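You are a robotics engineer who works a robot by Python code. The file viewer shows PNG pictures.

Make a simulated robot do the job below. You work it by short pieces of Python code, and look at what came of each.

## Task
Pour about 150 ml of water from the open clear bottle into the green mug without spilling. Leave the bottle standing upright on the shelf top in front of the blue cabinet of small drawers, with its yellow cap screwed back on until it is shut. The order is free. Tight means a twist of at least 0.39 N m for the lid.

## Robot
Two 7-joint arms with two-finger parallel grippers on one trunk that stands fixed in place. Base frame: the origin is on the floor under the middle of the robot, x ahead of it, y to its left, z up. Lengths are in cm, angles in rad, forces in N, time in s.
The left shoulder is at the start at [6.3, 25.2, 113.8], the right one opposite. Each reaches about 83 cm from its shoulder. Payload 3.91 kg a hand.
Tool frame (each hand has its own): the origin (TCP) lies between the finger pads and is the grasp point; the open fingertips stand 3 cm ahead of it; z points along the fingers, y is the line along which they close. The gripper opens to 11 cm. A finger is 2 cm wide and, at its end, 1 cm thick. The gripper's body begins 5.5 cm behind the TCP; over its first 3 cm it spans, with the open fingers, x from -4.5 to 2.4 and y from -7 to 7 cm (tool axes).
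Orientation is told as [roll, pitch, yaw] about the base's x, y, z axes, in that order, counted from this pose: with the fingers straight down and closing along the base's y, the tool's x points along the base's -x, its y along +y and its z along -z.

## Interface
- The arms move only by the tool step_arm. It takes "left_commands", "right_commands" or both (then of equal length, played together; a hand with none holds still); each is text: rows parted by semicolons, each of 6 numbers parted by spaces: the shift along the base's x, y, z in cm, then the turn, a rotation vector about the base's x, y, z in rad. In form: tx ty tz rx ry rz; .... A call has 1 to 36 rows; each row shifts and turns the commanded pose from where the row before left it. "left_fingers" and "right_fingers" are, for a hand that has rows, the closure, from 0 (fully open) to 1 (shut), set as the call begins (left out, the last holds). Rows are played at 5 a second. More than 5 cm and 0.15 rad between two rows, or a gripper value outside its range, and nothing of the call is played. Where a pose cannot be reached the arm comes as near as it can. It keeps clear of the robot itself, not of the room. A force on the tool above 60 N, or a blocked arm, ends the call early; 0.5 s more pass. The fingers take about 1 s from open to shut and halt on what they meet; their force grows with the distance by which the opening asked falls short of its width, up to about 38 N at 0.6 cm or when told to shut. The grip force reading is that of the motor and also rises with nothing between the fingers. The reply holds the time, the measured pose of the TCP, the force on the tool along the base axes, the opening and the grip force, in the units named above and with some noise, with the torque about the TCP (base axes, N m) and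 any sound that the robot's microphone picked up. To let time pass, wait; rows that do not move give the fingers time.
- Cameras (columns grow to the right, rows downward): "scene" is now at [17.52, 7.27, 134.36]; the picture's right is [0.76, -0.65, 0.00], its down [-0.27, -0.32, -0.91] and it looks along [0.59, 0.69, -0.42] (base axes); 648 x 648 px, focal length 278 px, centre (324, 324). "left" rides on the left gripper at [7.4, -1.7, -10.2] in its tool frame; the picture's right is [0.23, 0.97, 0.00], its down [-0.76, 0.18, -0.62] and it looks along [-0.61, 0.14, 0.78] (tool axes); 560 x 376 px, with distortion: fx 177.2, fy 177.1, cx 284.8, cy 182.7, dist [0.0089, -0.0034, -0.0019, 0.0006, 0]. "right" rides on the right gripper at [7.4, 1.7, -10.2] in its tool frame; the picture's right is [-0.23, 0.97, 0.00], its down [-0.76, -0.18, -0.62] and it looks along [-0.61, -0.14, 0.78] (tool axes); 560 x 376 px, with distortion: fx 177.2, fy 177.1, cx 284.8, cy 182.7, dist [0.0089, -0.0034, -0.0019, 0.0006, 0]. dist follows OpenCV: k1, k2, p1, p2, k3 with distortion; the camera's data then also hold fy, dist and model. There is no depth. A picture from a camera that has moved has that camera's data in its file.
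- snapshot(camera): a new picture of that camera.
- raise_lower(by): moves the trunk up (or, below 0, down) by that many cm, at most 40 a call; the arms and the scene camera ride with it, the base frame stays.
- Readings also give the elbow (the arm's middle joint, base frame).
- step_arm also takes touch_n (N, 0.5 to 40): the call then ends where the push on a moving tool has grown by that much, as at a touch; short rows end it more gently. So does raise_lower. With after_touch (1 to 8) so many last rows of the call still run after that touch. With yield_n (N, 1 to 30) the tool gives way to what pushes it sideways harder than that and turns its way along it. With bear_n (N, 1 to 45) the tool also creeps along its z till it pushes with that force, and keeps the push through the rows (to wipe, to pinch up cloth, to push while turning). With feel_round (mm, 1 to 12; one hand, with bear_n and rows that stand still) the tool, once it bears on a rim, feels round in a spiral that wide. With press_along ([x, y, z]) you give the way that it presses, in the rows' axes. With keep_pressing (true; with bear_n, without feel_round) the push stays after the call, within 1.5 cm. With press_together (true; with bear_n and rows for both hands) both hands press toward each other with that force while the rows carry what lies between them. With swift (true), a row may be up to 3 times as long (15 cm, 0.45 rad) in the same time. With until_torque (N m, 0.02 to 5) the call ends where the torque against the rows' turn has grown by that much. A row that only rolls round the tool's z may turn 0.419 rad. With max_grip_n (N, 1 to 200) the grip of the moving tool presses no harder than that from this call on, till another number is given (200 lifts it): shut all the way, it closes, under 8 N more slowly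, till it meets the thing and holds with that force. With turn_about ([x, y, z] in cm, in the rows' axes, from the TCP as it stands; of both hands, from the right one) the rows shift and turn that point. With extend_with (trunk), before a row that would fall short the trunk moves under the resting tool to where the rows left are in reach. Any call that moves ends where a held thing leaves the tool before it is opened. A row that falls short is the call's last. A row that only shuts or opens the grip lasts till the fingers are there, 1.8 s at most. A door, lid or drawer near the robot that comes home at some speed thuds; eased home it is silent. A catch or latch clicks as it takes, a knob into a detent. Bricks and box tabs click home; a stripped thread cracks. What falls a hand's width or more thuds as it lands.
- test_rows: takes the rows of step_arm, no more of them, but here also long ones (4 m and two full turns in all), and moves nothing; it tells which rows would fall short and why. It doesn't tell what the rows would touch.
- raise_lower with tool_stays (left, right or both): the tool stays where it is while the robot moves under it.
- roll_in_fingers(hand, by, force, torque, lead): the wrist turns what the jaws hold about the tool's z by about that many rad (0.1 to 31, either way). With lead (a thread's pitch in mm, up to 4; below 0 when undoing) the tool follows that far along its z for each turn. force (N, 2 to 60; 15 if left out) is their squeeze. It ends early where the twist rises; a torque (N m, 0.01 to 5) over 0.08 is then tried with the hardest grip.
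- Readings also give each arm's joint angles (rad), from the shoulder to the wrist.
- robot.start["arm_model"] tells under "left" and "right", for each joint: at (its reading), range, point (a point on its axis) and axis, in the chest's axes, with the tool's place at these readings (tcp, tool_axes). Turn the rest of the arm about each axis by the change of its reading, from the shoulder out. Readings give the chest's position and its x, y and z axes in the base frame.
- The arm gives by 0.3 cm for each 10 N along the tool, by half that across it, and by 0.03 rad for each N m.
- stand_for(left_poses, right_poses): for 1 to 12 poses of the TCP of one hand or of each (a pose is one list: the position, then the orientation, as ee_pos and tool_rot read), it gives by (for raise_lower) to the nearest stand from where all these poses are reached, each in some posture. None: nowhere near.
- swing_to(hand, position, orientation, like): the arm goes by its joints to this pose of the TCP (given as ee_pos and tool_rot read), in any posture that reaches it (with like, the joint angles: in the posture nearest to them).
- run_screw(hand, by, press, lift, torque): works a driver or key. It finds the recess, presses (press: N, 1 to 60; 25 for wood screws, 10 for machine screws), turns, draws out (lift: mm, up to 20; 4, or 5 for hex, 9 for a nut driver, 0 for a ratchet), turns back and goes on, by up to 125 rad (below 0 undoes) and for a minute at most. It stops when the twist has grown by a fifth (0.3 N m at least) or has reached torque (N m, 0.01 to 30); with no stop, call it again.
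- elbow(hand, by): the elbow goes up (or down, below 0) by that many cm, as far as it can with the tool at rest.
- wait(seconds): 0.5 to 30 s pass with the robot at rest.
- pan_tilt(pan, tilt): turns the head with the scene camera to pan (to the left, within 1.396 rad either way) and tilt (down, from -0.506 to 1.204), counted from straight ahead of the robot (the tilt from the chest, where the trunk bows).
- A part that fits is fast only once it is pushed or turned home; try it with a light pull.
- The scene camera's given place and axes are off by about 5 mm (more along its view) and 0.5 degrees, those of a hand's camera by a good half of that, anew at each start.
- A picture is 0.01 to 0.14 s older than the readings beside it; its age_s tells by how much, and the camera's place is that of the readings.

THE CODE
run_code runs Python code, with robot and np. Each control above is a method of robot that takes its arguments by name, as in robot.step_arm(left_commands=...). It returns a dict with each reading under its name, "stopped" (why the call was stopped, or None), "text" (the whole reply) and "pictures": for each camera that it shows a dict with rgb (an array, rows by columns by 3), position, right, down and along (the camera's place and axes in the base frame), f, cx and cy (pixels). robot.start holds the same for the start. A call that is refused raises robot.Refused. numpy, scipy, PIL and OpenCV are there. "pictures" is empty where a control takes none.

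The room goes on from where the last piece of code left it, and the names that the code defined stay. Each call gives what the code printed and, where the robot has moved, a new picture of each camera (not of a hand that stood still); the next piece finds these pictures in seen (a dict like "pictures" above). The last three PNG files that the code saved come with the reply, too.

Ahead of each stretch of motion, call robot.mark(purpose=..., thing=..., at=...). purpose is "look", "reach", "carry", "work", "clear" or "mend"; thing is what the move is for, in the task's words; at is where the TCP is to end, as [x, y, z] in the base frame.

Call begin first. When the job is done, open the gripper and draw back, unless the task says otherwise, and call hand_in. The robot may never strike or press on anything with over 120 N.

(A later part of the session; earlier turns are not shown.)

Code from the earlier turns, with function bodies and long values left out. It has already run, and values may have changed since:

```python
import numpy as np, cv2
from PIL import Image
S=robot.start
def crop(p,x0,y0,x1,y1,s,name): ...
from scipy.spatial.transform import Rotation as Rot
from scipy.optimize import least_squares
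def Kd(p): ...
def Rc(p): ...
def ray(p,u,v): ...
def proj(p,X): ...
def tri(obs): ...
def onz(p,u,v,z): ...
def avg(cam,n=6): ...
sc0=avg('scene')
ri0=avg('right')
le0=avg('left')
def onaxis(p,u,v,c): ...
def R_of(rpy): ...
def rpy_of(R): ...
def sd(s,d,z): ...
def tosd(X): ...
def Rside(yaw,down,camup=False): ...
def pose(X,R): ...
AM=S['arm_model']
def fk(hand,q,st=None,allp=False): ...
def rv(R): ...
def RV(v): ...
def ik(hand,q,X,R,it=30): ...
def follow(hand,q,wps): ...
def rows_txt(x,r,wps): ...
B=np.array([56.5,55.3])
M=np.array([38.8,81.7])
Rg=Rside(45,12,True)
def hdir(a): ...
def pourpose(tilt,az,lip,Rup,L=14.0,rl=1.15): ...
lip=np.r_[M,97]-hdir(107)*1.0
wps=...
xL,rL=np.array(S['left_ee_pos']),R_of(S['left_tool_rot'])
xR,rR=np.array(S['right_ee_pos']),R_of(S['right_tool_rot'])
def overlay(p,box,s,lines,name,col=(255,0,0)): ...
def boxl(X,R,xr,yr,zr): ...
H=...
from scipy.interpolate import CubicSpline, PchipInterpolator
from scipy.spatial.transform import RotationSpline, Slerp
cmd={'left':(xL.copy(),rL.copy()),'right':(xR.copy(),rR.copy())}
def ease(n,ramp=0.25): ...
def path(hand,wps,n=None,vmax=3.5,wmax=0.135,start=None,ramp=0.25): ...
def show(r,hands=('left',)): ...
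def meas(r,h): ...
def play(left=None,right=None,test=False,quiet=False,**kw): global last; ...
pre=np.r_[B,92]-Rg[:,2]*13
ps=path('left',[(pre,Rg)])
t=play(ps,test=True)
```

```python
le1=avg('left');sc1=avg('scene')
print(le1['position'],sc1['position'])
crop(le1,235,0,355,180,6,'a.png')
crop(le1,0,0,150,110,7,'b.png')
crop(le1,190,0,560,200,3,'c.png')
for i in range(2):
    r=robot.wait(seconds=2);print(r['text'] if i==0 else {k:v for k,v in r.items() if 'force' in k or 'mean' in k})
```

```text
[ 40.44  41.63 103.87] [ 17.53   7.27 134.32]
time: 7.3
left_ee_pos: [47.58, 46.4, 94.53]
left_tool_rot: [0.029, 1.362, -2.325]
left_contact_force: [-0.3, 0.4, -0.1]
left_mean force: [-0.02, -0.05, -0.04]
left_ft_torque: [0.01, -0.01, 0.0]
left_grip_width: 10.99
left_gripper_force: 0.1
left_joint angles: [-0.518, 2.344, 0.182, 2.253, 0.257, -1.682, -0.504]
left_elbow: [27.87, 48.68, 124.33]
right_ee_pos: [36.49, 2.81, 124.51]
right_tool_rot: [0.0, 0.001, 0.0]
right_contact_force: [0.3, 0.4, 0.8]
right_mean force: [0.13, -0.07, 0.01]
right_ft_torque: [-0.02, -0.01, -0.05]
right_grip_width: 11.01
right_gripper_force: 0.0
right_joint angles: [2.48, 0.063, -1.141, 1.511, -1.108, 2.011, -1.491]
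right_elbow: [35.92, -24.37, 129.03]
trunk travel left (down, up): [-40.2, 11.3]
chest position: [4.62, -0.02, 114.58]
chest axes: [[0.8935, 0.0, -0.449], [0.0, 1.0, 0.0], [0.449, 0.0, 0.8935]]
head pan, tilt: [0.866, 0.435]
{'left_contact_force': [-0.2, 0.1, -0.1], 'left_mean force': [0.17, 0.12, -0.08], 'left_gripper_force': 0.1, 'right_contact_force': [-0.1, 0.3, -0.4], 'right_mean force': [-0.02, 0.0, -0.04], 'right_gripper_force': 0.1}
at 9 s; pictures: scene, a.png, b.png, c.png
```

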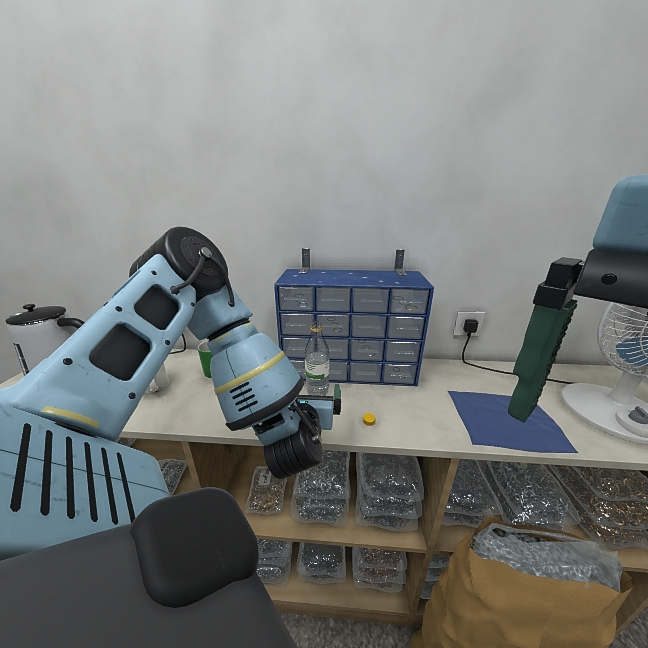

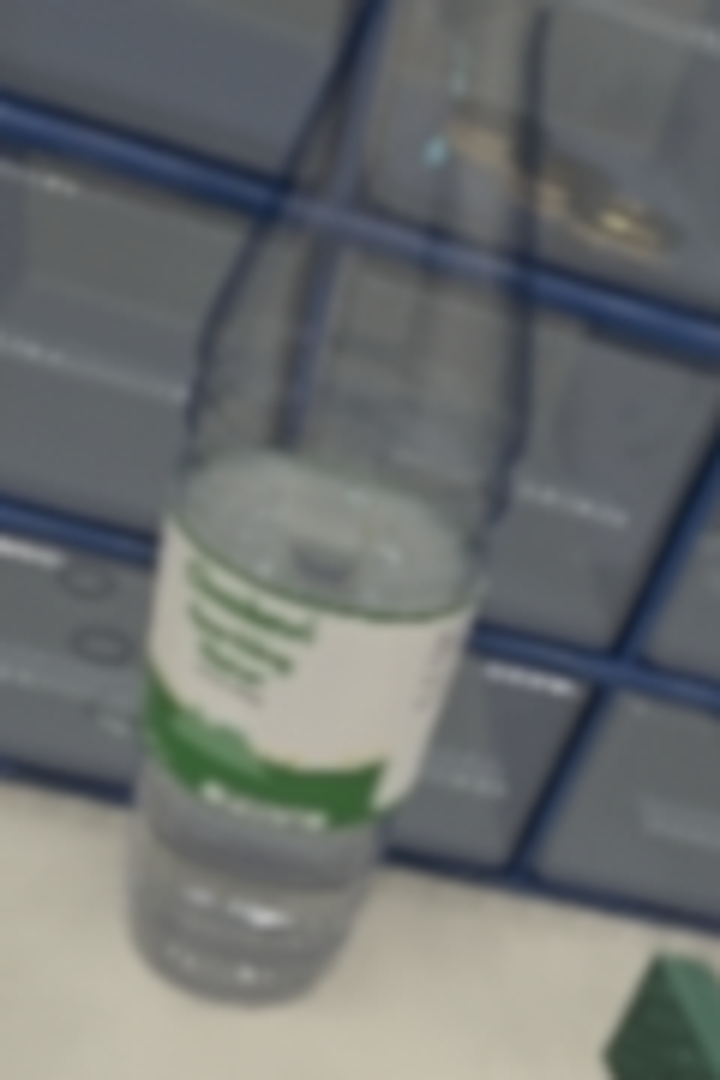

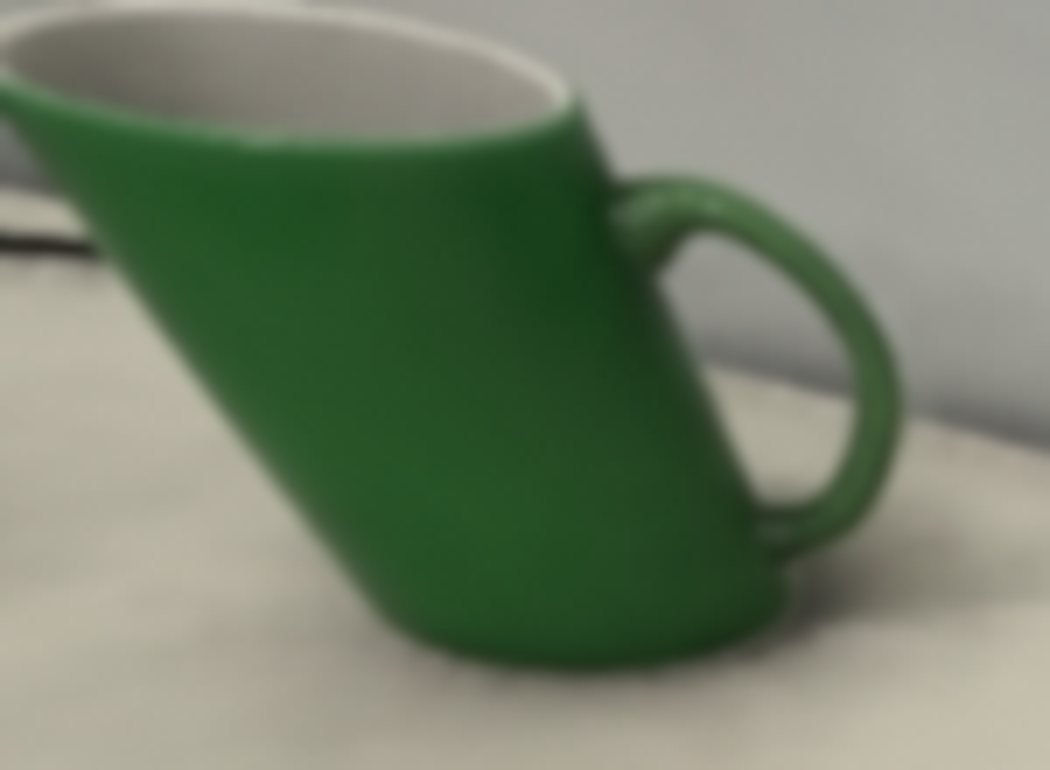

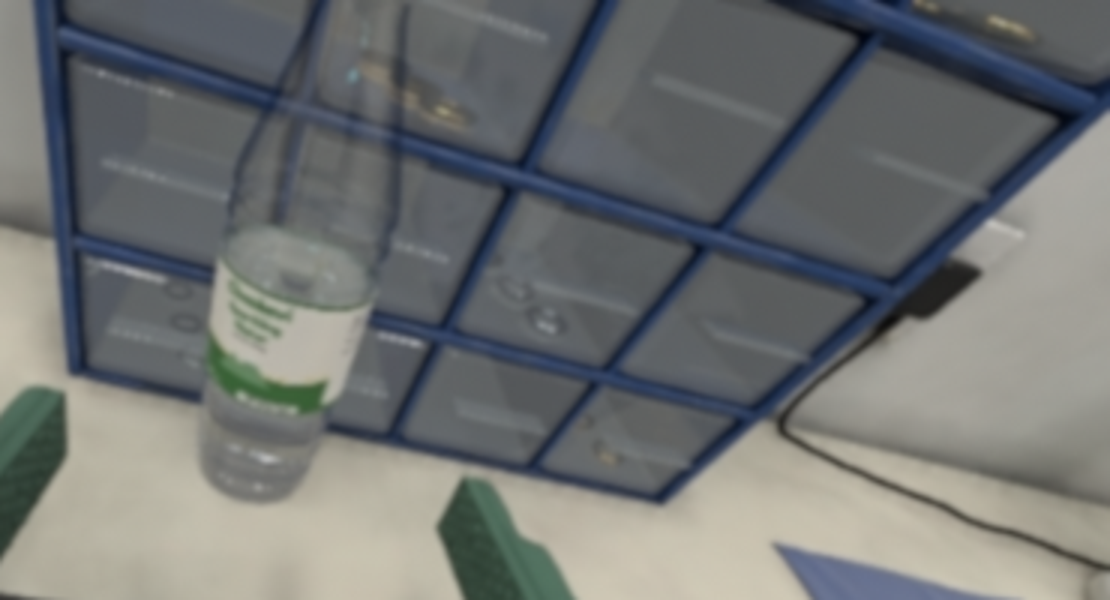

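```python
for p,n in ((sc0,'scene'),(sc1,'scene'),(ri0,'right'),(le0,'left'),(le1,'left')): p['cam']=n
CAL={k:np.zeros(6) for k in ('scene','left','right')}
def cor(p,cal=None):
    c=(cal or CAL)[p['cam']];R=Rc(p);q=dict(p);q['position']=p['position']+R@c[:3];R2=R@RV(c[3:])
    q['right'],q['down'],q['along']=R2.T;return q
def circ(c,r,n=90,ax=None):
    a=np.linspace(0,2*np.pi,n);E=np.stack([np.cos(a),np.sin(a),0*a],1)*r
    if ax is not None: E=E@ax.T
    return np.array(c)+E
def dcurve(uv,pts):
    out=[]
    for q in np.array(pts,float):
        a=uv[:-1];b=uv[1:];t=np.clip(((q-a)*(b-a)).sum(1)/((b-a)**2).sum(1),0,1);d=q-(a+t[:,None]*(b-a));i=np.argmin((d**2).sum(1))
        e=(b-a)[i];out.append(np.linalg.norm(d[i])*np.sign(e[0]*d[i][1]-e[1]*d[i][0]))
    return np.array(out)
ties={'cap':[(sc0,369.3,417.3),(ri0,421.3,136.5),(le0,225,167)],
'cL':[(sc0,282.2,380.5),(ri0,545,85.5),(le0,316.4,164.8),(le1,212.7,124.7)],
'cR':[(sc0,417.7,386.3),(le1,410.7,168)],
'cloth':[(sc0,448,391),(le1,447.7,180.3)],
'g21':[(sc0,349.3,361.2),(le1,337.7,111.7),(ri0,484.5,158.8)],
'g31':[(sc0,384,362.5),(le1,392,125.7),(ri0,449.7,182)],
'g22':[(sc0,350,338.7),(le1,364.3,60)],'g32':[(sc0,386.2,340),(le1,428,80)]}
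known=[(sc0,xL+rL@[0,-6.5,3],234.6,312,1),(sc0,xL+rL@[0,5.5,3],206,293.4,1),(sc0,xR+rR@[0.9,5.5,3],524.3,422.7,3),(sc0,xR+rR@[0.9,6.5,3],508.7,415,3)]
def cp(x0,y0,s,l): return [(x0+a/s,y0+b/s) for a,b in l]
circs={'mug':[(sc0,cp(110,320,6,[(530,168),(560,133),(640,116),(692,140),(665,170),(580,191)])),
 (le0,cp(360,40,6,[(184,715),(220,645),(320,603),(380,650),(335,730),(240,765)])),
 (le1,cp(0,0,7,[(3,60),(80,13),(300,10),(480,48),(570,103),(450,142),(280,141),(100,112)]))],
'lab':[(le1,cp(235,0,6,[(170,515),(230,572),(310,607),(400,618),(470,600),(280,455),(400,490)])),
 (ri0,cp(465,92,10,[(475,450),(530,350),(640,275),(760,235),(780,385),(690,470)])),
 (sc0,cp(290,312,11,[(168,525),(230,572),(300,580),(380,570),(434,525),(300,435)])),
 (le0,cp(250,150,12,[(215,470),(340,405),(470,470)]))]}
x0=np.r_[np.zeros(18),np.concatenate([tri(v)[0] for v in ties.values()]),[38.8,81.7,94.7,4],[56.5,55.3,96,3.2]]
def res(x):
    cal={k:x[6*i:6*i+6] for i,k in enumerate(('scene','left','right'))};o=[]
    o+=list(cal['scene']/[.5,.5,.8,.009,.009,.009])
    for k in('left','right'):o+=list(cal[k]/[.25,.25,.35,.005,.005,.005])
    C={id(p):cor(p,cal) for p in (sc0,ri0,le0,le1)}
    for i,v in enumerate(ties.values()):
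        for p,u,w in v:o+=list((proj(C[id(p)],x[18+3*i:21+3*i])[0]-[u,w])/0.6)
    for p,X,u,w,s in known:o+=list((proj(C[id(p)],X)[0]-[u,w])/s)
    b=18+3*len(ties)
    for i,v in enumerate(circs.values()):
        c=x[b+4*i:b+4*i+4]
        for p,pts in v:o+=list(dcurve(proj(C[id(p)],circ(c[:3],c[3])),pts)/0.8)
    return np.array(o)
so=least_squares(res,x0,x_scale='jac');x=so.x
print(np.sqrt(np.mean(so.fun**2)),np.abs(so.fun).max())
sg=np.sqrt(np.diag(np.linalg.inv(so.jac.T@so.jac)))
for i,k in enumerate(('scene','left','right')): CAL[k]=x[6*i:6*i+6];print(k,CAL[k][:3],CAL[k][3:]*57.3)
for i,k in enumerate(ties): print(k,x[18+3*i:21+3*i],tosd(x[18+3*i:21+3*i]),sg[18+3*i:21+3*i])
print('mug',x[-8:-4],tosd(x[-8:-5]),sg[-8:-4]);print('label',x[-4:],tosd(x[-4:-1]),sg[-4:])
MUG=x[-8:-4].copy();LAB=x[-4:].copy();CAP=x[18:21].copy()
overlay(cor(le1),(0,0,380,190),3,[circ(MUG[:3],MUG[3]),circ([*MUG[:2],84.8],MUG[3]),circ(LAB[:3],LAB[3]),circ([*LAB[:2],85.3],2.9)],'a.png')
```

```text
0.4397825798760797 1.9396382466514808
scene [ 0.71  0.35 -0.12] [0.22 0.28 0.1 ]
left [ 0.48  0.12 -0.09] [-0.09  0.29  0.03]
right [0.06 0.1  0.09] [-0.06 -0.01  0.15]
cap [60.33 38.97 84.74] [15.1  70.22 84.74] [0.38 0.19 0.44]
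cL [53.28 67.16 83.67] [-9.81 85.17 83.67] [0.33 0.4  0.44]
cR [81.58 38.82 83.8 ] [30.24 85.13 83.8 ] [0.62 0.17 0.42]
cloth [86.17 31.99 83.89] [38.31 83.55 83.89] [0.64 0.17 0.41]
g21 [67.42 53.11 91.36] [10.12 85.22 91.36] [0.42 0.24 0.31]
g31 [74.11 46.13 91.48] [19.79 85.02 91.48] [0.43 0.17 0.29]
g22 [67.04 52.85 98.74] [10.03 84.78 98.74] [0.48 0.26 0.24]
g32 [74.17 46.18 98.63] [19.79 85.1  98.63] [0.49 0.17 0.24]
mug [40.21 84.51 93.07  3.72] [-31.33  88.19  93.07] [0.21 0.4  0.3  0.05]
label [58.18 56.18 94.68  3.34] [ 1.41 80.87 94.68] [0.32 0.22 0.27 0.06]
at 9 s; pictures: a.png
```

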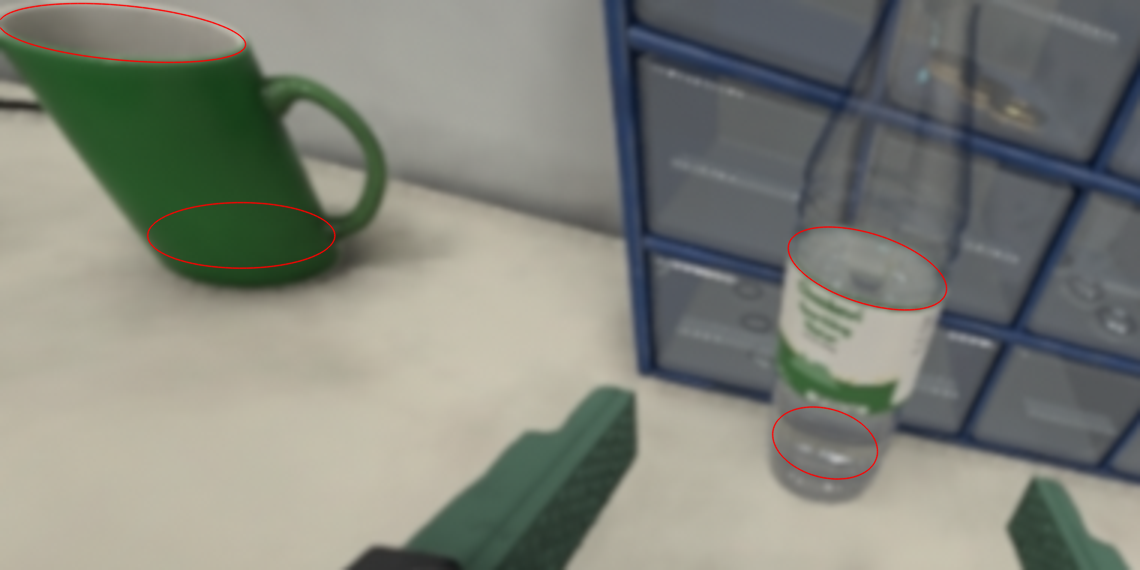

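```python
def toolcam(p,X,R):
    q=dict(p);q['position']=R.T@(p['position']-X)
    for k in('right','down','along'):q[k]=R.T@p[k]
    return q
lt=toolcam(le0,xL,rL);rt=toolcam(ri0,xR,rR);print(lt['position'],rt['position'])
lt1=toolcam(le1,*meas(r,'left'));print(lt1['position'],lt['along'],lt1['along'])
lt['rgb']=le1['rgb']
def fingers(w,X=np.zeros(3),R=np.eye(3)):
    return [np.array([[1,s*w/2,-4],[1,s*w/2,3],[-1,s*w/2,3],[-1,s*w/2,-4]])@R.T+X for s in(1,-1)]+[np.array([[1,s*w/2,3],[1,s*(w/2+1),3]])@R.T+X for s in(1,-1)]
overlay(lt,(120,115,240,235),8,fingers(11),'a.png')
overlay(lt,(310,145,430,265),8,fingers(11),'b.png')
overlay(rt,(130,110,450,265),4,fingers(11),'c.png')
```

```text
[  7.31  -1.75 -10.22] [  7.5    1.6  -10.11]
[  7.4   -1.64 -10.17] [-0.61  0.14  0.78] [-0.61  0.14  0.78]
at 9 s; pictures: a.png, b.png, c.png
```

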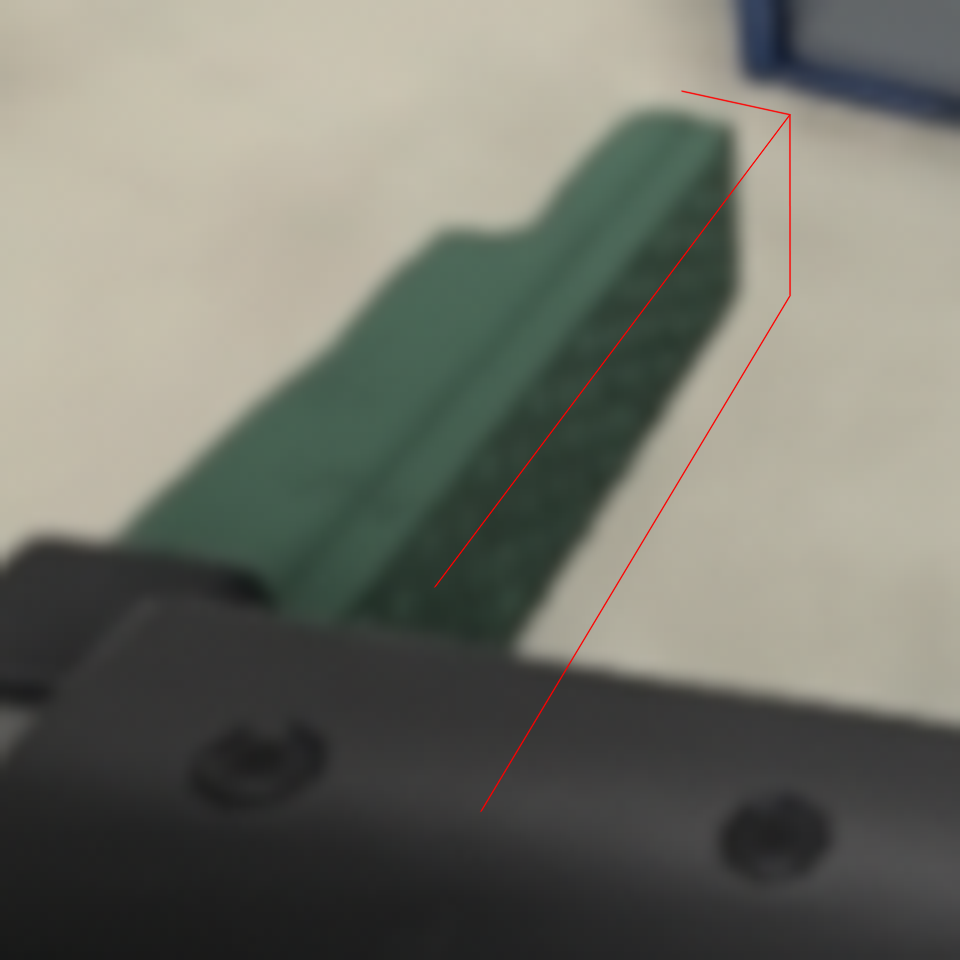

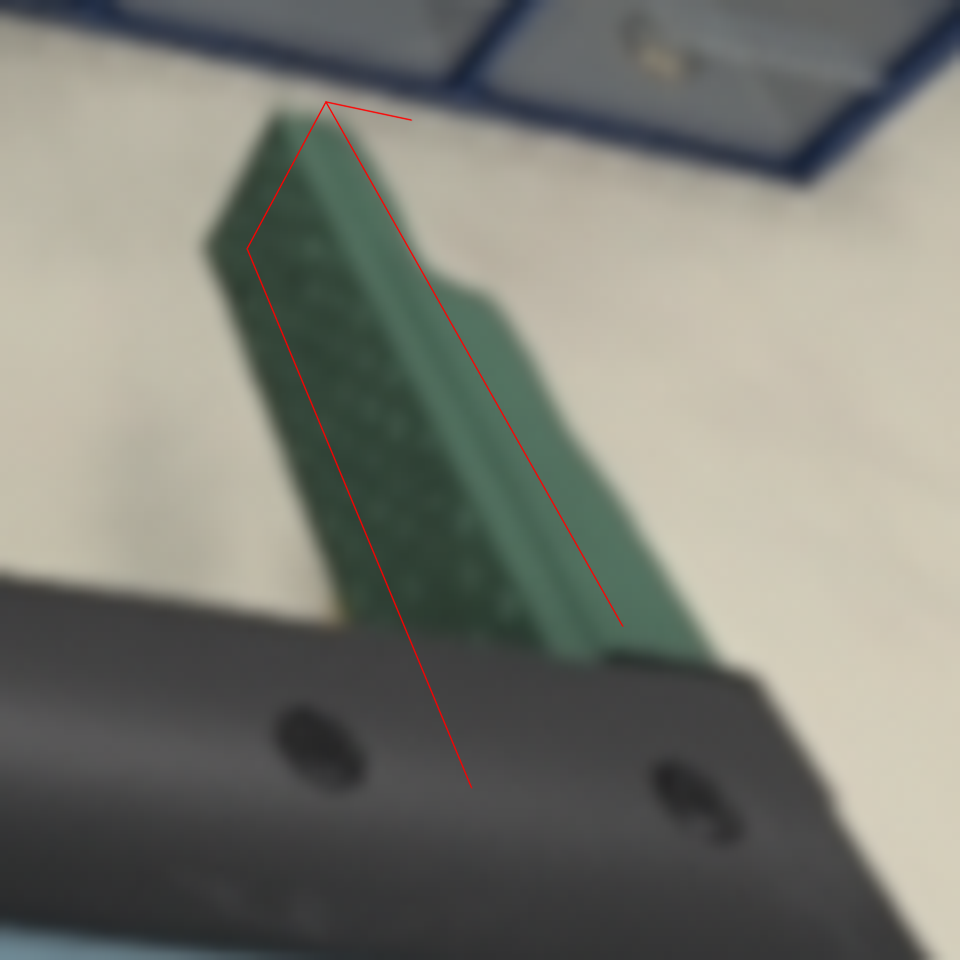

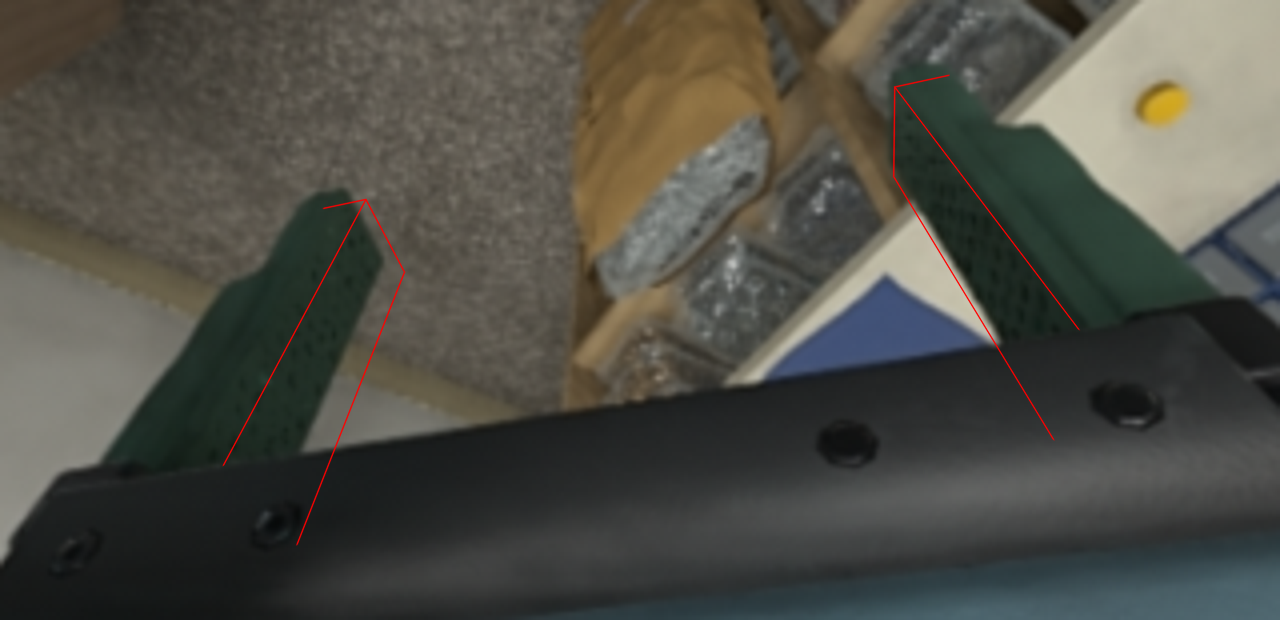

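```python
lt['position']=np.array([7.38,-1.7,-10.18]);rt['position']=np.array([7.42,1.68,-10.17])
for k in ('right','down','along'): lt[k]=(lt[k]+lt1[k])/2
tipsL=dict(zip([(1,-1),(-1,-1),(1,1),(-1,1)],cp(120,115,8,[(735,124),(739,292)])+cp(310,145,8,[(278,108),(203,246)])))
tipsR=dict(zip([(1,-1),(-1,-1),(1,1),(-1,1)],cp(130,110,4,[(346,187),(383,259),(893,74),(893,168)])))
scrL=cp(120,115,8,[(260,765),(776,838)])+cp(310,145,8,[(320,748),(696,801)])
scrR=cp(130,110,4,[(77,551),(276,525),(847,443),(1127,404)])
bot={'mug':[(le1,cp(0,0,7,[(450,653),(580,667),(700,652)])),(sc0,cp(110,320,6,[(590,344),(630,345),(680,330)])),(le0,cp(360,40,6,[(120,565),(160,528),(200,517)]))]}
nb=len(x)
x0=np.r_[x,[0.95,3.0,1.9,-6.2,2.7,5.2],[83.7,3.5]]
def res2(x):
    o=list(res(x[:nb]));cal={k:x[6*i:6*i+6] for i,k in enumerate(('scene','left','right'))}
    hw,zt,sx,sz,y1,y2,Zs,rb=x[nb:]
    o+=[(hw-1)/.06,(zt-3)/.07]
    for p,tp,scr in((lt,tipsL,scrL),(rt,tipsR,scrR)):
        c=cor(p,cal)
        for (a,b),uv in tp.items(): o+=list((proj(c,[a*hw,b*5.5,zt])[0]-uv)/0.7)
        for y,uv in zip((-y2,-y1,y1,y2),scr): o+=list((proj(c,[sx,y,sz])[0]-uv)/0.7)
    for i in(1,2):o.append((x[20+3*i]-Zs)/0.1)
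    o.append((x[29]-Zs-0.15)/0.1)
    for p,pts in bot['mug']: o+=list(dcurve(proj(cor(p,cal),circ([*x[nb-8:nb-6],Zs+0.1],rb)),pts)/0.8)
    return np.array(o)
so=least_squares(res2,x0,x_scale='jac');x2=so.x
print(np.sqrt(np.mean(so.fun**2)),np.abs(so.fun).max())
sg=np.sqrt(np.diag(np.linalg.inv(so.jac.T@so.jac)))
for i,k in enumerate(('scene','left','right')): CAL[k]=x2[6*i:6*i+6];print(k,CAL[k][:3],CAL[k][3:]*57.3)
for i,k in enumerate(ties): print(k,x2[18+3*i:21+3*i],tosd(x2[18+3*i:21+3*i]),sg[18+3*i:21+3*i])
MUG=x2[nb-8:nb-4].copy();LAB=x2[nb-4:nb].copy();CAP=x2[18:21].copy();ZS=x2[-2]
print('mug',MUG,tosd(MUG[:3]),sg[nb-8:nb-4]);print('label',LAB,tosd(LAB[:3]),sg[nb-4:nb]);print(x2[nb:],sg[nb:])
overlay(cor(le1),(0,0,380,190),3,[circ(MUG[:3],MUG[3]),circ([*MUG[:2],ZS],3.5),circ(LAB[:3],LAB[3]),circ([*LAB[:2],ZS+.4],2.9)],'a.png')
c=LAB[:2]
for n,(a,b) in dict(ringL=(220,180),ringR=(364,178),topL=(238,140),topR=(340,140),neckL=(238,230),neckR=(345,225),shL=(172,395),shR=(422,395),labL=(165,530),labR=(435,525),botL=(182,860),botR=(428,860)).items():
    print(n,onaxis(cor(sc0),290+a/11,312+b/11,c)-[ZS,0])
for (a,b) in [(350,35),(548,15),(280,170),(540,150),(235,255),(535,290),(198,340),(532,430),(180,460),(510,520),(165,520),(478,605),(147,665),(415,790),(128,880),(360,930)]:
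    print((a,b),onaxis(cor(le1),235+a/6,b/6,c)-[ZS,0])
print('pull',[ (tosd(t[0]),t[1]) for t in [tri([(cor(le1),190+655/3,80/3),(cor(sc0),260+597/6,280+281/6)]),tri([(cor(le1),190+505/3,420/3),(cor(ri0),400+345/6,70+555/6),(cor(sc0),260+638/6,280+560/6)])]])
```

```text
0.5181462310253576 2.0604261065636007
scene [ 0.79  0.38 -0.03] [0.23 0.16 0.05]
left [ 0.39  0.01 -0.07] [-0.19  0.3  -0.02]
right [0.09 0.12 0.43] [-0.12  0.26 -0.07]
cap [60.2  38.94 84.91] [15.03 70.1  84.91] [0.23 0.15 0.27]
cL [53.13 67.01 83.82] [-9.82 84.95 83.82] [0.15 0.19 0.17]
cR [81.53 38.93 83.81] [30.12 85.18 83.81] [0.34 0.12 0.17]
cloth [86.05 32.12 83.95] [38.13 83.56 83.95] [0.36 0.13 0.16]
g21 [67.31 53.19 91.37] [ 9.99 85.2  91.37] [0.32 0.21 0.2 ]
g31 [74.01 46.24 91.5 ] [19.64 85.03 91.5 ] [0.29 0.13 0.15]
g22 [67.03 52.99 98.71] [ 9.93 84.87 98.71] [0.4  0.21 0.12]
g32 [74.16 46.32 98.61] [19.69 85.2  98.61] [0.37 0.12 0.11]
mug [40.17 84.41 93.07  3.7 ] [-31.28  88.09  93.07] [0.1  0.21 0.12 0.04]
label [57.96 56.09 94.78  3.3 ] [ 1.32 80.65 94.78] [0.2  0.17 0.13 0.06]
[ 0.96  2.92  2.36 -6.33  2.45  4.47 83.81  3.69] [0.02 0.06 0.09 0.09 0.04 0.07 0.15 0.21]
ringL [19.78  1.74]
ringR [19.79 -1.58]
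topL [20.78  1.31]
topR [20.75 -1.03]
neckL [18.48  1.35]
neckR [18.57 -1.13]
shL [14.18  3.  ]
shR [14.09 -2.95]
labL [10.45  3.27]
labR [10.48 -3.3 ]
botL [0.54 3.11]
botR [ 0.41 -3.2 ]
(350, 35) [17.91  1.51]
(548, 15) [18.81 -1.28]
(280, 170) [16.16  2.19]
(540, 150) [17.41 -1.76]
(235, 255) [14.92  2.7 ]
(535, 290) [15.75 -2.39]
(198, 340) [13.59  3.12]
(532, 430) [13.85 -3.15]
(180, 460) [11.58  3.15]
(510, 520) [12.33 -3.35]
(165, 520) [10.43  3.28]
(478, 605) [10.63 -3.35]
(147, 665) [7.28 3.25]
(415, 790) [ 6.14 -3.48]
(128, 880) [1.05 3.  ]
(360, 930) [ 1.55 -3.43]
pull [(array([ 12.28,  83.84, 102.81]), [array([-0.1, -0.8]), array([0.2, 0.2])]), (array([14.63, 82.96, 88.94]), [array([ 0.5, -1. ]), array([-1. ,  0.2]), array([-0.8,  0.2])])]
at 9 s; pictures: a.png
```

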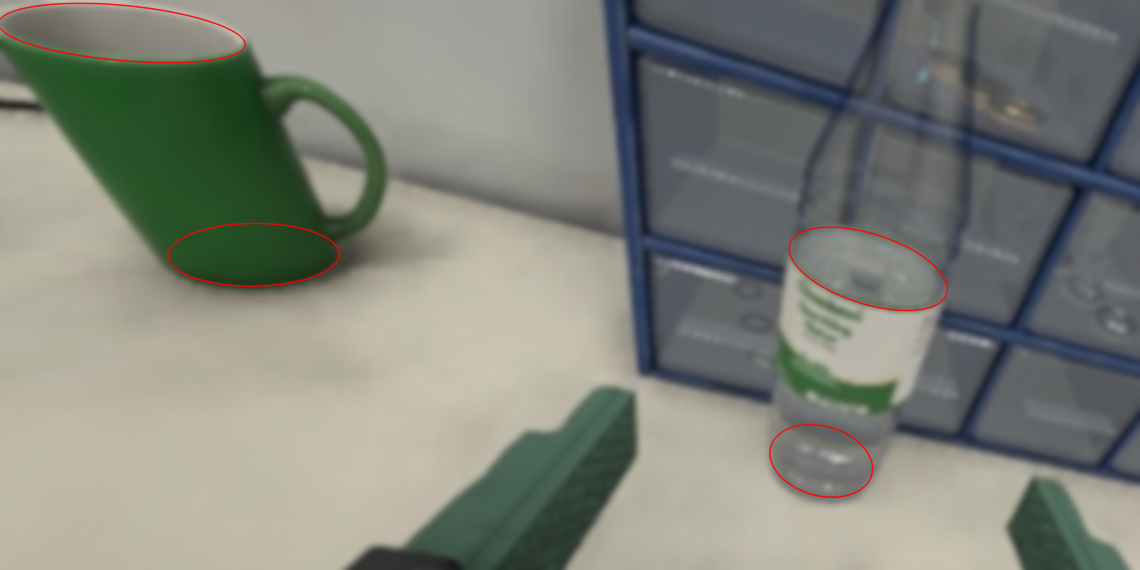

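```python
B=np.array([57.95,55.95])
G=np.r_[B,ZS+7.1]-Rg[:,2]*0.8
ps=path('left',[(G,Rg)],vmax=2.0);print(len(ps))
robot.mark(purpose='reach',thing='clear bottle',at=list(map(float,G)))
r=play(ps)
le2=avg('left',3);le2['cam']='left'
overlay(cor(le2),(150,0,450,250),4,[circ([*B,LAB[2]],3.28),circ([*B,ZS+6.6],3.28)],'a.png')
```

```text
9
t 11.5 stopped None
left [57.38, 55.31, 91.11] [0.032, 1.362, -2.324] F [0.5, 0.5, -0.4] T [0.01, -0.02, 0.0] w 10.99 0.1 q [-0.679, 2.307, 0.251, 1.756, 0.187, -1.292, -0.574] elb [28.44, 49.08, 120.34]
   left joints allow a turn about the tool's z of : [2.618, -4.014]
 err [-0.02 -0.09  0.04] [-0.24 -0.3   0.05]
at 12 s; pictures: scene, left, a.png
```

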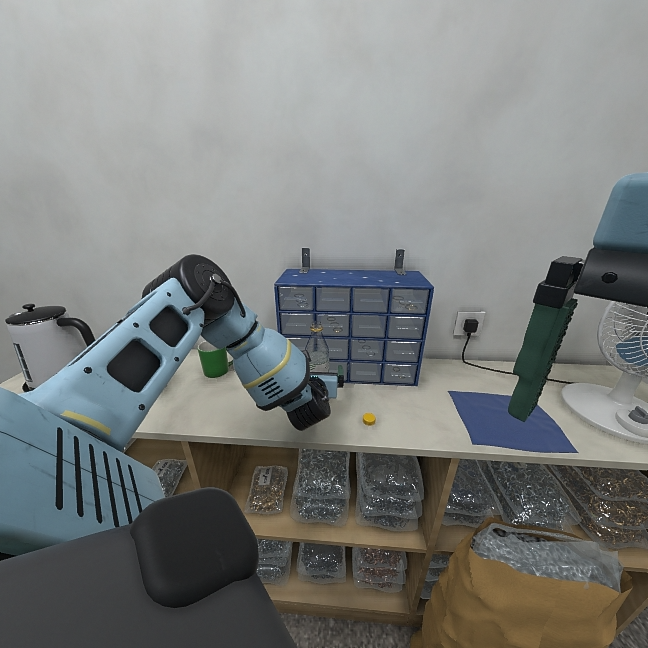

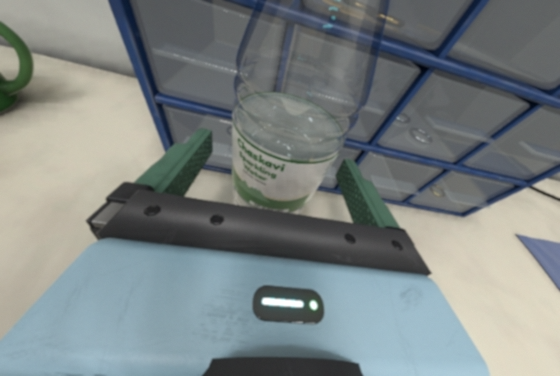

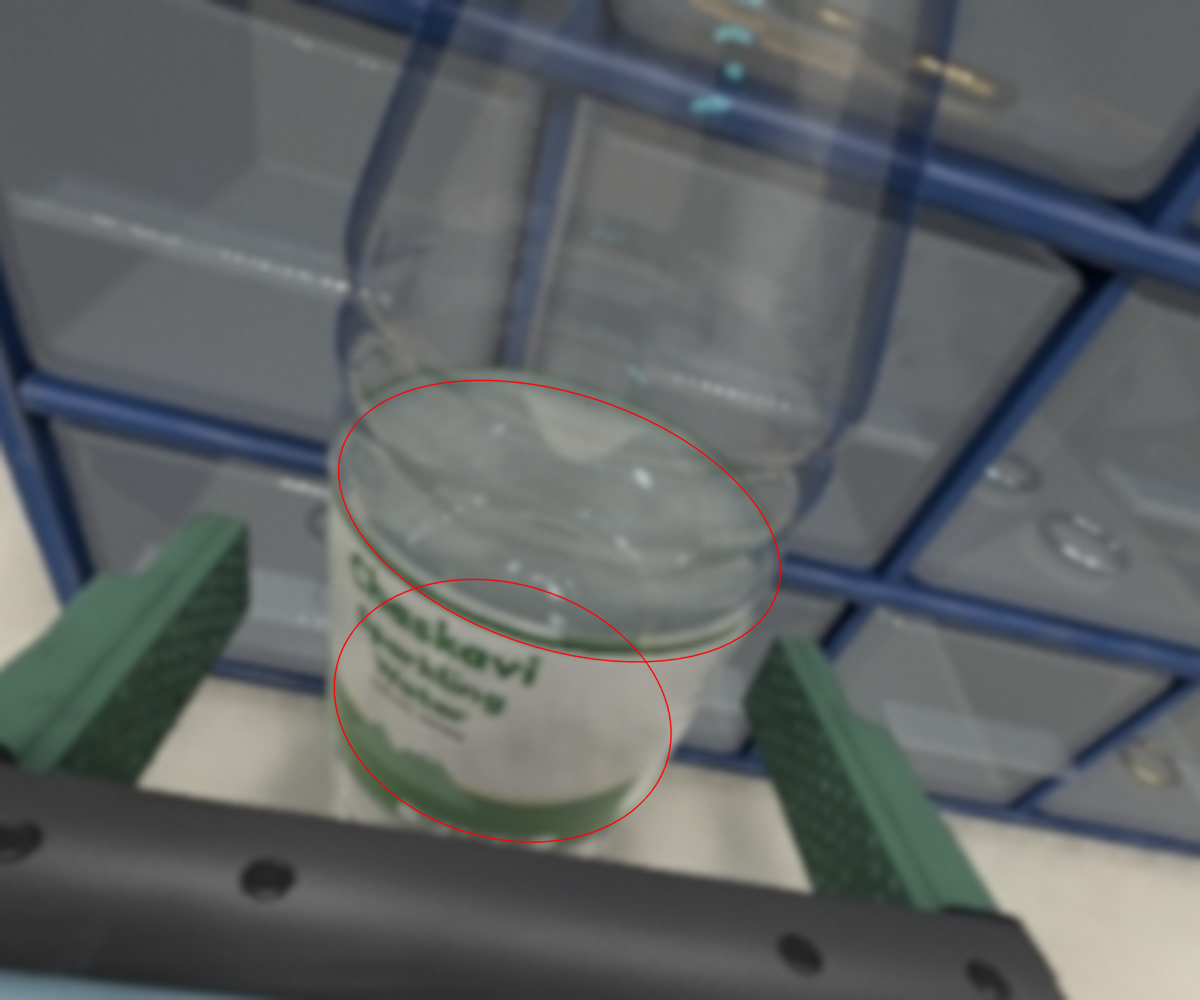

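```python
r=play([cmd['left']],left_fingers=1.0,max_grip_n=16)
print(r['text'])
le3=avg('left',3);le3['cam']='left'
Gm=meas(r,'left')
overlay(cor(le3),(150,0,450,250),4,[circ([*B,LAB[2]],3.28),circ([*B,ZS+6.6],3.28)],'a.png')
```

```text
t 14.4 stopped None
left [57.38, 55.36, 91.12] [0.027, 1.361, -2.326] F [-0.1, 0.6, 1.1] T [-0.04, 0.01, 0.0] w 6.22 14.3 q [-0.677, 2.307, 0.25, 1.756, 0.187, -1.29, -0.574] elb [28.13, 49.23, 120.29]
   left_mean force : [0.25, 0.08, 0.06]
   right_mean force : [0.03, -0.14, 0.18]
   left joints allow a turn about the tool's z of : [2.618, -4.014]
 err [-0.02 -0.04  0.05] [-0.24 -0.22  0.22]
time: 14.4
left_ee_pos: [57.38, 55.36, 91.12]
left_tool_rot: [0.027, 1.361, -2.326]
left_contact_force: [-0.1, 0.6, 1.1]
left_mean force: [0.25, 0.08, 0.06]
left_ft_torque: [-0.04, 0.01, 0.0]
left_grip_width: 6.22
left_gripper_force: 14.3
left_joint angles: [-0.677, 2.307, 0.25, 1.756, 0.187, -1.29, -0.574]
left_elbow: [28.13, 49.23, 120.29]
right_ee_pos: [36.49, 2.82, 124.51]
right_tool_rot: [0.0, 0.001, 0.0]
right_contact_force: [0.3, -0.1, -0.2]
right_mean force: [0.03, -0.14, 0.18]
right_ft_torque: [-0.01, -0.01, 0.01]
right_grip_width: 11.01
right_gripper_force: 0.0
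right_joint angles: [2.482, 0.063, -1.14, 1.51, -1.108, 2.012, -1.491]
right_elbow: [35.92, -24.37, 129.03]
left joints allow a turn about the tool's z of: [2.618, -4.014]
trunk travel left (down, up): [-40.2, 11.3]
chest position: [4.61, -0.04, 114.58]
chest axes: [[0.8931, 0.0, -0.4498], [0.0, 1.0, 0.0], [0.4498, 0.0, 0.8931]]
head pan, tilt: [0.866, 0.435]
at 14 s; pictures: scene, left, a.png
```

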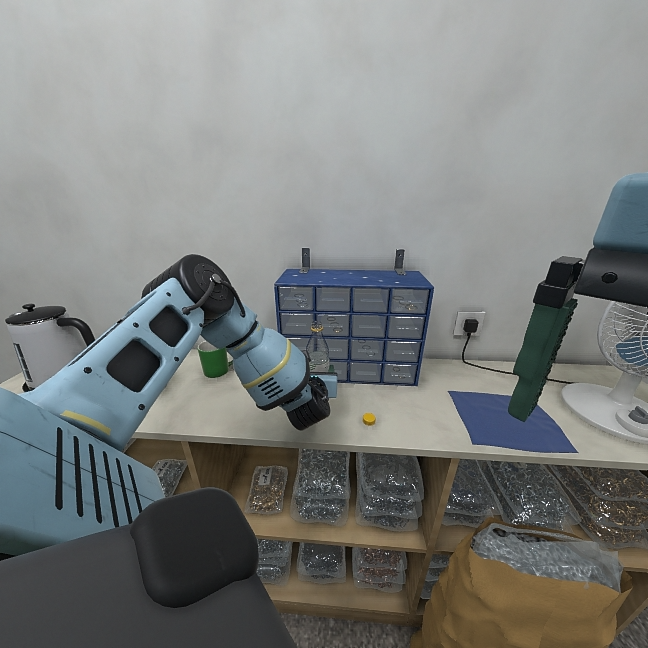

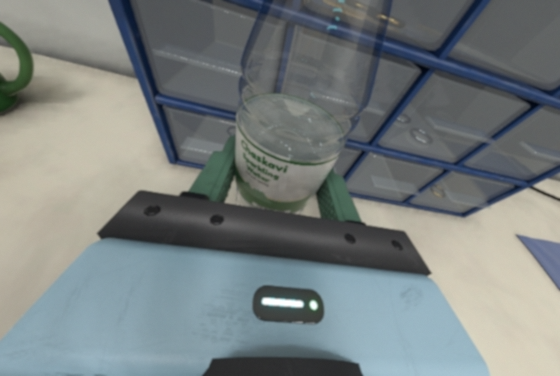

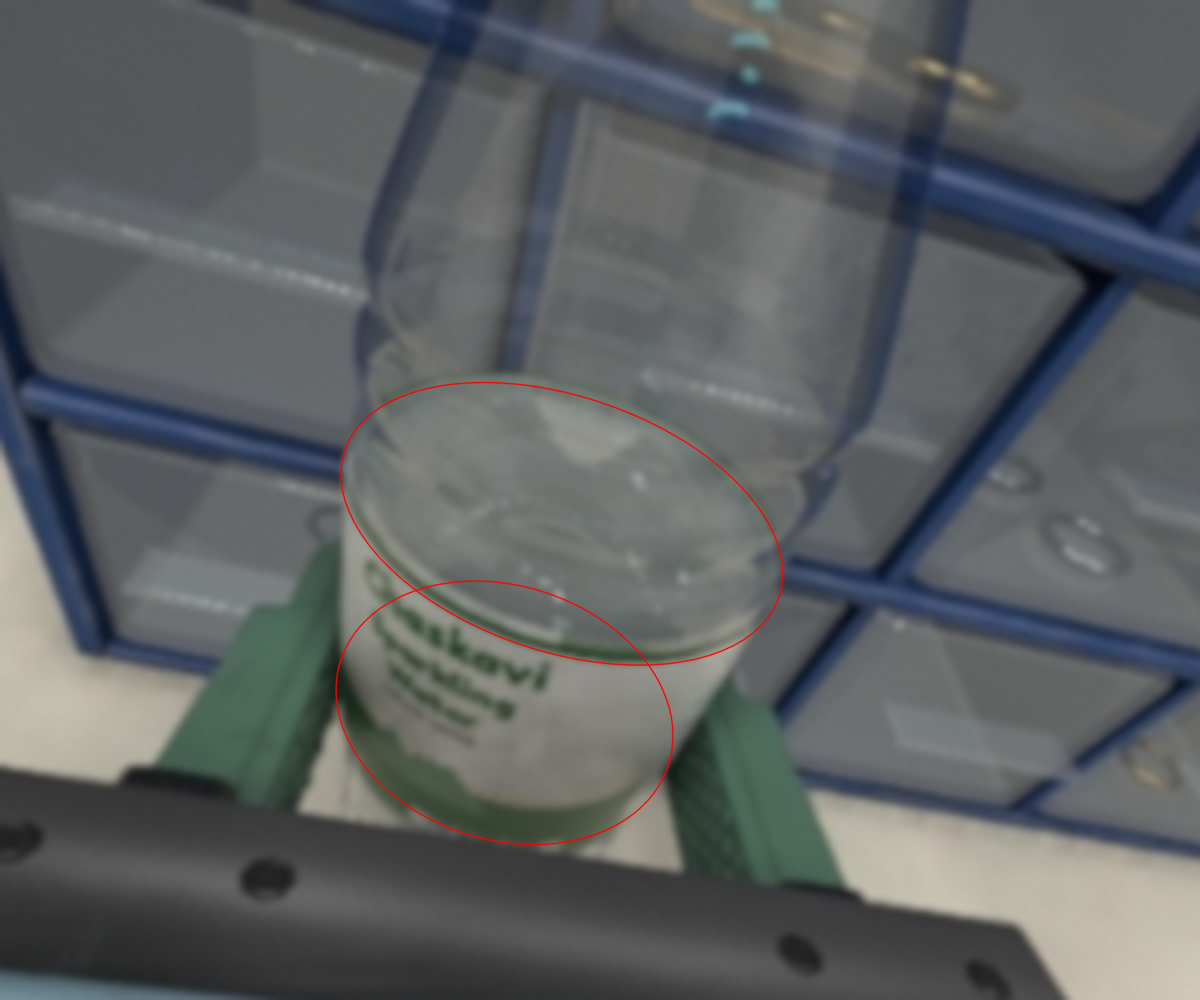

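```python
HB=21.3
prof_h=np.array([0,0.4,1.2,13.2,14.1,15.7,17.4,18.6,19.4,19.5,19.9,20.0,HB]);prof_r=np.array([2.4,2.9,3.22,3.22,2.97,2.38,1.72,1.32,1.3,1.65,1.65,1.35,1.3])
inn_h=np.array([0.15,0.5,1.2,13.2,14.1,15.7,17.4,18.6,19.3,HB]);inn_r=np.array([2.3,2.8,3.15,3.15,2.9,2.31,1.65,1.2,1.09,1.09])
g=np.arange(-3.2,3.21,0.08);hh=np.arange(0.2,HB,0.08)
A_,H_=np.meshgrid(g,hh);W_=2*np.sqrt(np.maximum(np.interp(H_,inn_h,inn_r)**2-A_**2,0))*0.08*0.08
def vol(t,head=0):
    t=np.radians(t);z=H_*np.cos(t)-A_*np.sin(t);return W_[z<HB*np.cos(t)-1.09*np.sin(t)+head].sum()
print('full',W_.sum(),'level10.5',W_[H_<10.5].sum())
print([(t,round(vol(t)),round(vol(t,0.4))) for t in range(60,94,2)])
Bt=Rg.T@(np.r_[B,ZS]-G);Ut=Rg.T@[0,0,1.]
AZ=102;u=hdir(AZ);axp=np.cross([0,0,1],u)
def pp(tilt,back,up):
    T=RV(axp*np.radians(tilt));R=T@Rg
    lip=np.r_[MUG[:2],MUG[2]+up]-u*back
    return lip-T@(Rg@Bt+np.array([0,0,HB])+u*1.2),R
def bottle_pts(X,R):
    h=np.arange(0,HB+.01,0.15);P_=np.concatenate([circ([0,0,a],np.interp(a,prof_h,prof_r),36) for a in h])
    return (P_@Rg+Bt)@R.T+X
def clear(X,R):
    P_=bottle_pts(X,R);rr=np.linalg.norm(P_[:,:2]-MUG[:2],axis=1)
    dm=np.sqrt(np.maximum(abs(rr-3.7)-.2,0)**2+np.maximum(P_[:,2]-MUG[2]-.1,0)**2).min()
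    Q=np.concatenate(boxl(X,R,(-4.5,2.4),(-7,7),(-5.5,-10))+boxl(X,R,(-1,1),(-4.5,4.5),(3,))+boxl(X,R,(5.5,9.5),(-4.5,1.5),(-9,-12)))
    A=np.r_[P_,Q];s=(A[:,0]-A[:,1])/2**.5;d=(A[:,0]+A[:,1])/2**.5
    dc=np.hypot(np.maximum(-9.9-s,0),np.maximum(83.5-d,0)).min()
    return np.array([dm,P_[:,2].min()-ZS,Q[:,2].min()-ZS,dc])
for t,b,up in [(30,6,11),(45,3,7),(55,1.5,5),(62,1.2,3.5),(68,1.0,2.5),(74,1,1.8),(80,1,1.5),(86,1,1.5)]:
    X,R=pp(t,b,up);print(t,tosd(X),clear(X,R))
```

```text
full 500.0751651347812 level10.5 315.964175700595
[(60, 491, 496), (62, 489, 495), (64, 485, 493), (66, 480, 490), (68, 473, 486), (70, 464, 479), (72, 453, 471), (74, 438, 460), (76, 418, 444), (78, 392, 424), (80, 356, 394), (82, 315, 356), (84, 270, 312), (86, 223, 267), (88, 177, 220), (90, 134, 175), (92, 92, 130)]
30 [-19.54  79.68  92.73] [5.25 1.21 4.88 4.92]
45 [-19.84  79.87  91.3 ] [2.9  0.3  2.64 5.02]
55 [-19.96  79.95  91.35] [1.66 0.89 2.32 4.85]
62 [-19.6   79.72  91.42] [1.1  1.45 2.21 4.66]
68 [-19.38  79.57  91.82] [0.69 2.36 2.54 4.59]
74 [-19.11  79.4   92.56] [0.5  3.58 3.26 4.58]
80 [-18.97  79.31  93.73] [0.59 5.28 4.47 4.58]
86 [-18.97  79.31  95.21] [0.93 7.34 5.96 4.58]
at 14 s; pictures: none, as the robot has not moved
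```

```python
g_=tosd(G)
W1=sd(g_[0]-0.3,g_[1]-2.0,g_[2]+2.2);W2=sd(-13,76.5,95.5)
ps=path('left',[(W1,Rg),(W2,Rg)],vmax=1.8);print(len(ps),min(clear(*p)[1] for p in ps))
robot.mark(purpose='carry',thing='clear bottle',at=list(map(float,pp(78,1,2.2)[0])))
r=play(ps)
def weigh(t,h='left'):
    global last
    last=robot.wait(seconds=t);return np.array(last[h+'_mean force'])
w0=[weigh(4) for i in range(2)];print(w0)
le4=avg('left',3);le4['cam']='left';sc4=avg('scene',3);sc4['cam']='scene'
def bottle_lines(X,R,hs=((6.6,3.25),(10.97,3.25),(19.8,1.65),(HB,1.25),(0.4,2.9))):
    return [(circ([0,0,a],b)@Rg+Bt)@R.T+X for a,b in hs]
L=bottle_lines(*meas(last,'left'))+[circ(MUG[:3],MUG[3]),circ([*MUG[:2],ZS],3.6)]
overlay(cor(le4),(0,0,400,250),3,L,'a.png')
overlay(cor(sc4),(180,290,320,410),6,L,'b.png')
```

```text
13 0.3408148598465175
t 17.4 stopped None
left [45.01, 63.37, 95.53] [0.027, 1.359, -2.326] F [0.3, 0.0, -2.1] T [0.02, -0.01, -0.03] w 6.22 13.6 q [-0.01, 2.044, -0.398, 2.053, -0.098, -1.229, -0.586] elb [15.16, 55.2, 125.12]
   left joints allow a turn about the tool's z of : [2.967, -4.014]
 err [0.11 0.08 0.03] [-0.32 -0.14  0.22]
[array([-0.01,  0.  , -3.3 ]), array([-0.12,  0.05, -3.45])]
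at 25 s; pictures: scene, left, a.png, b.png
```

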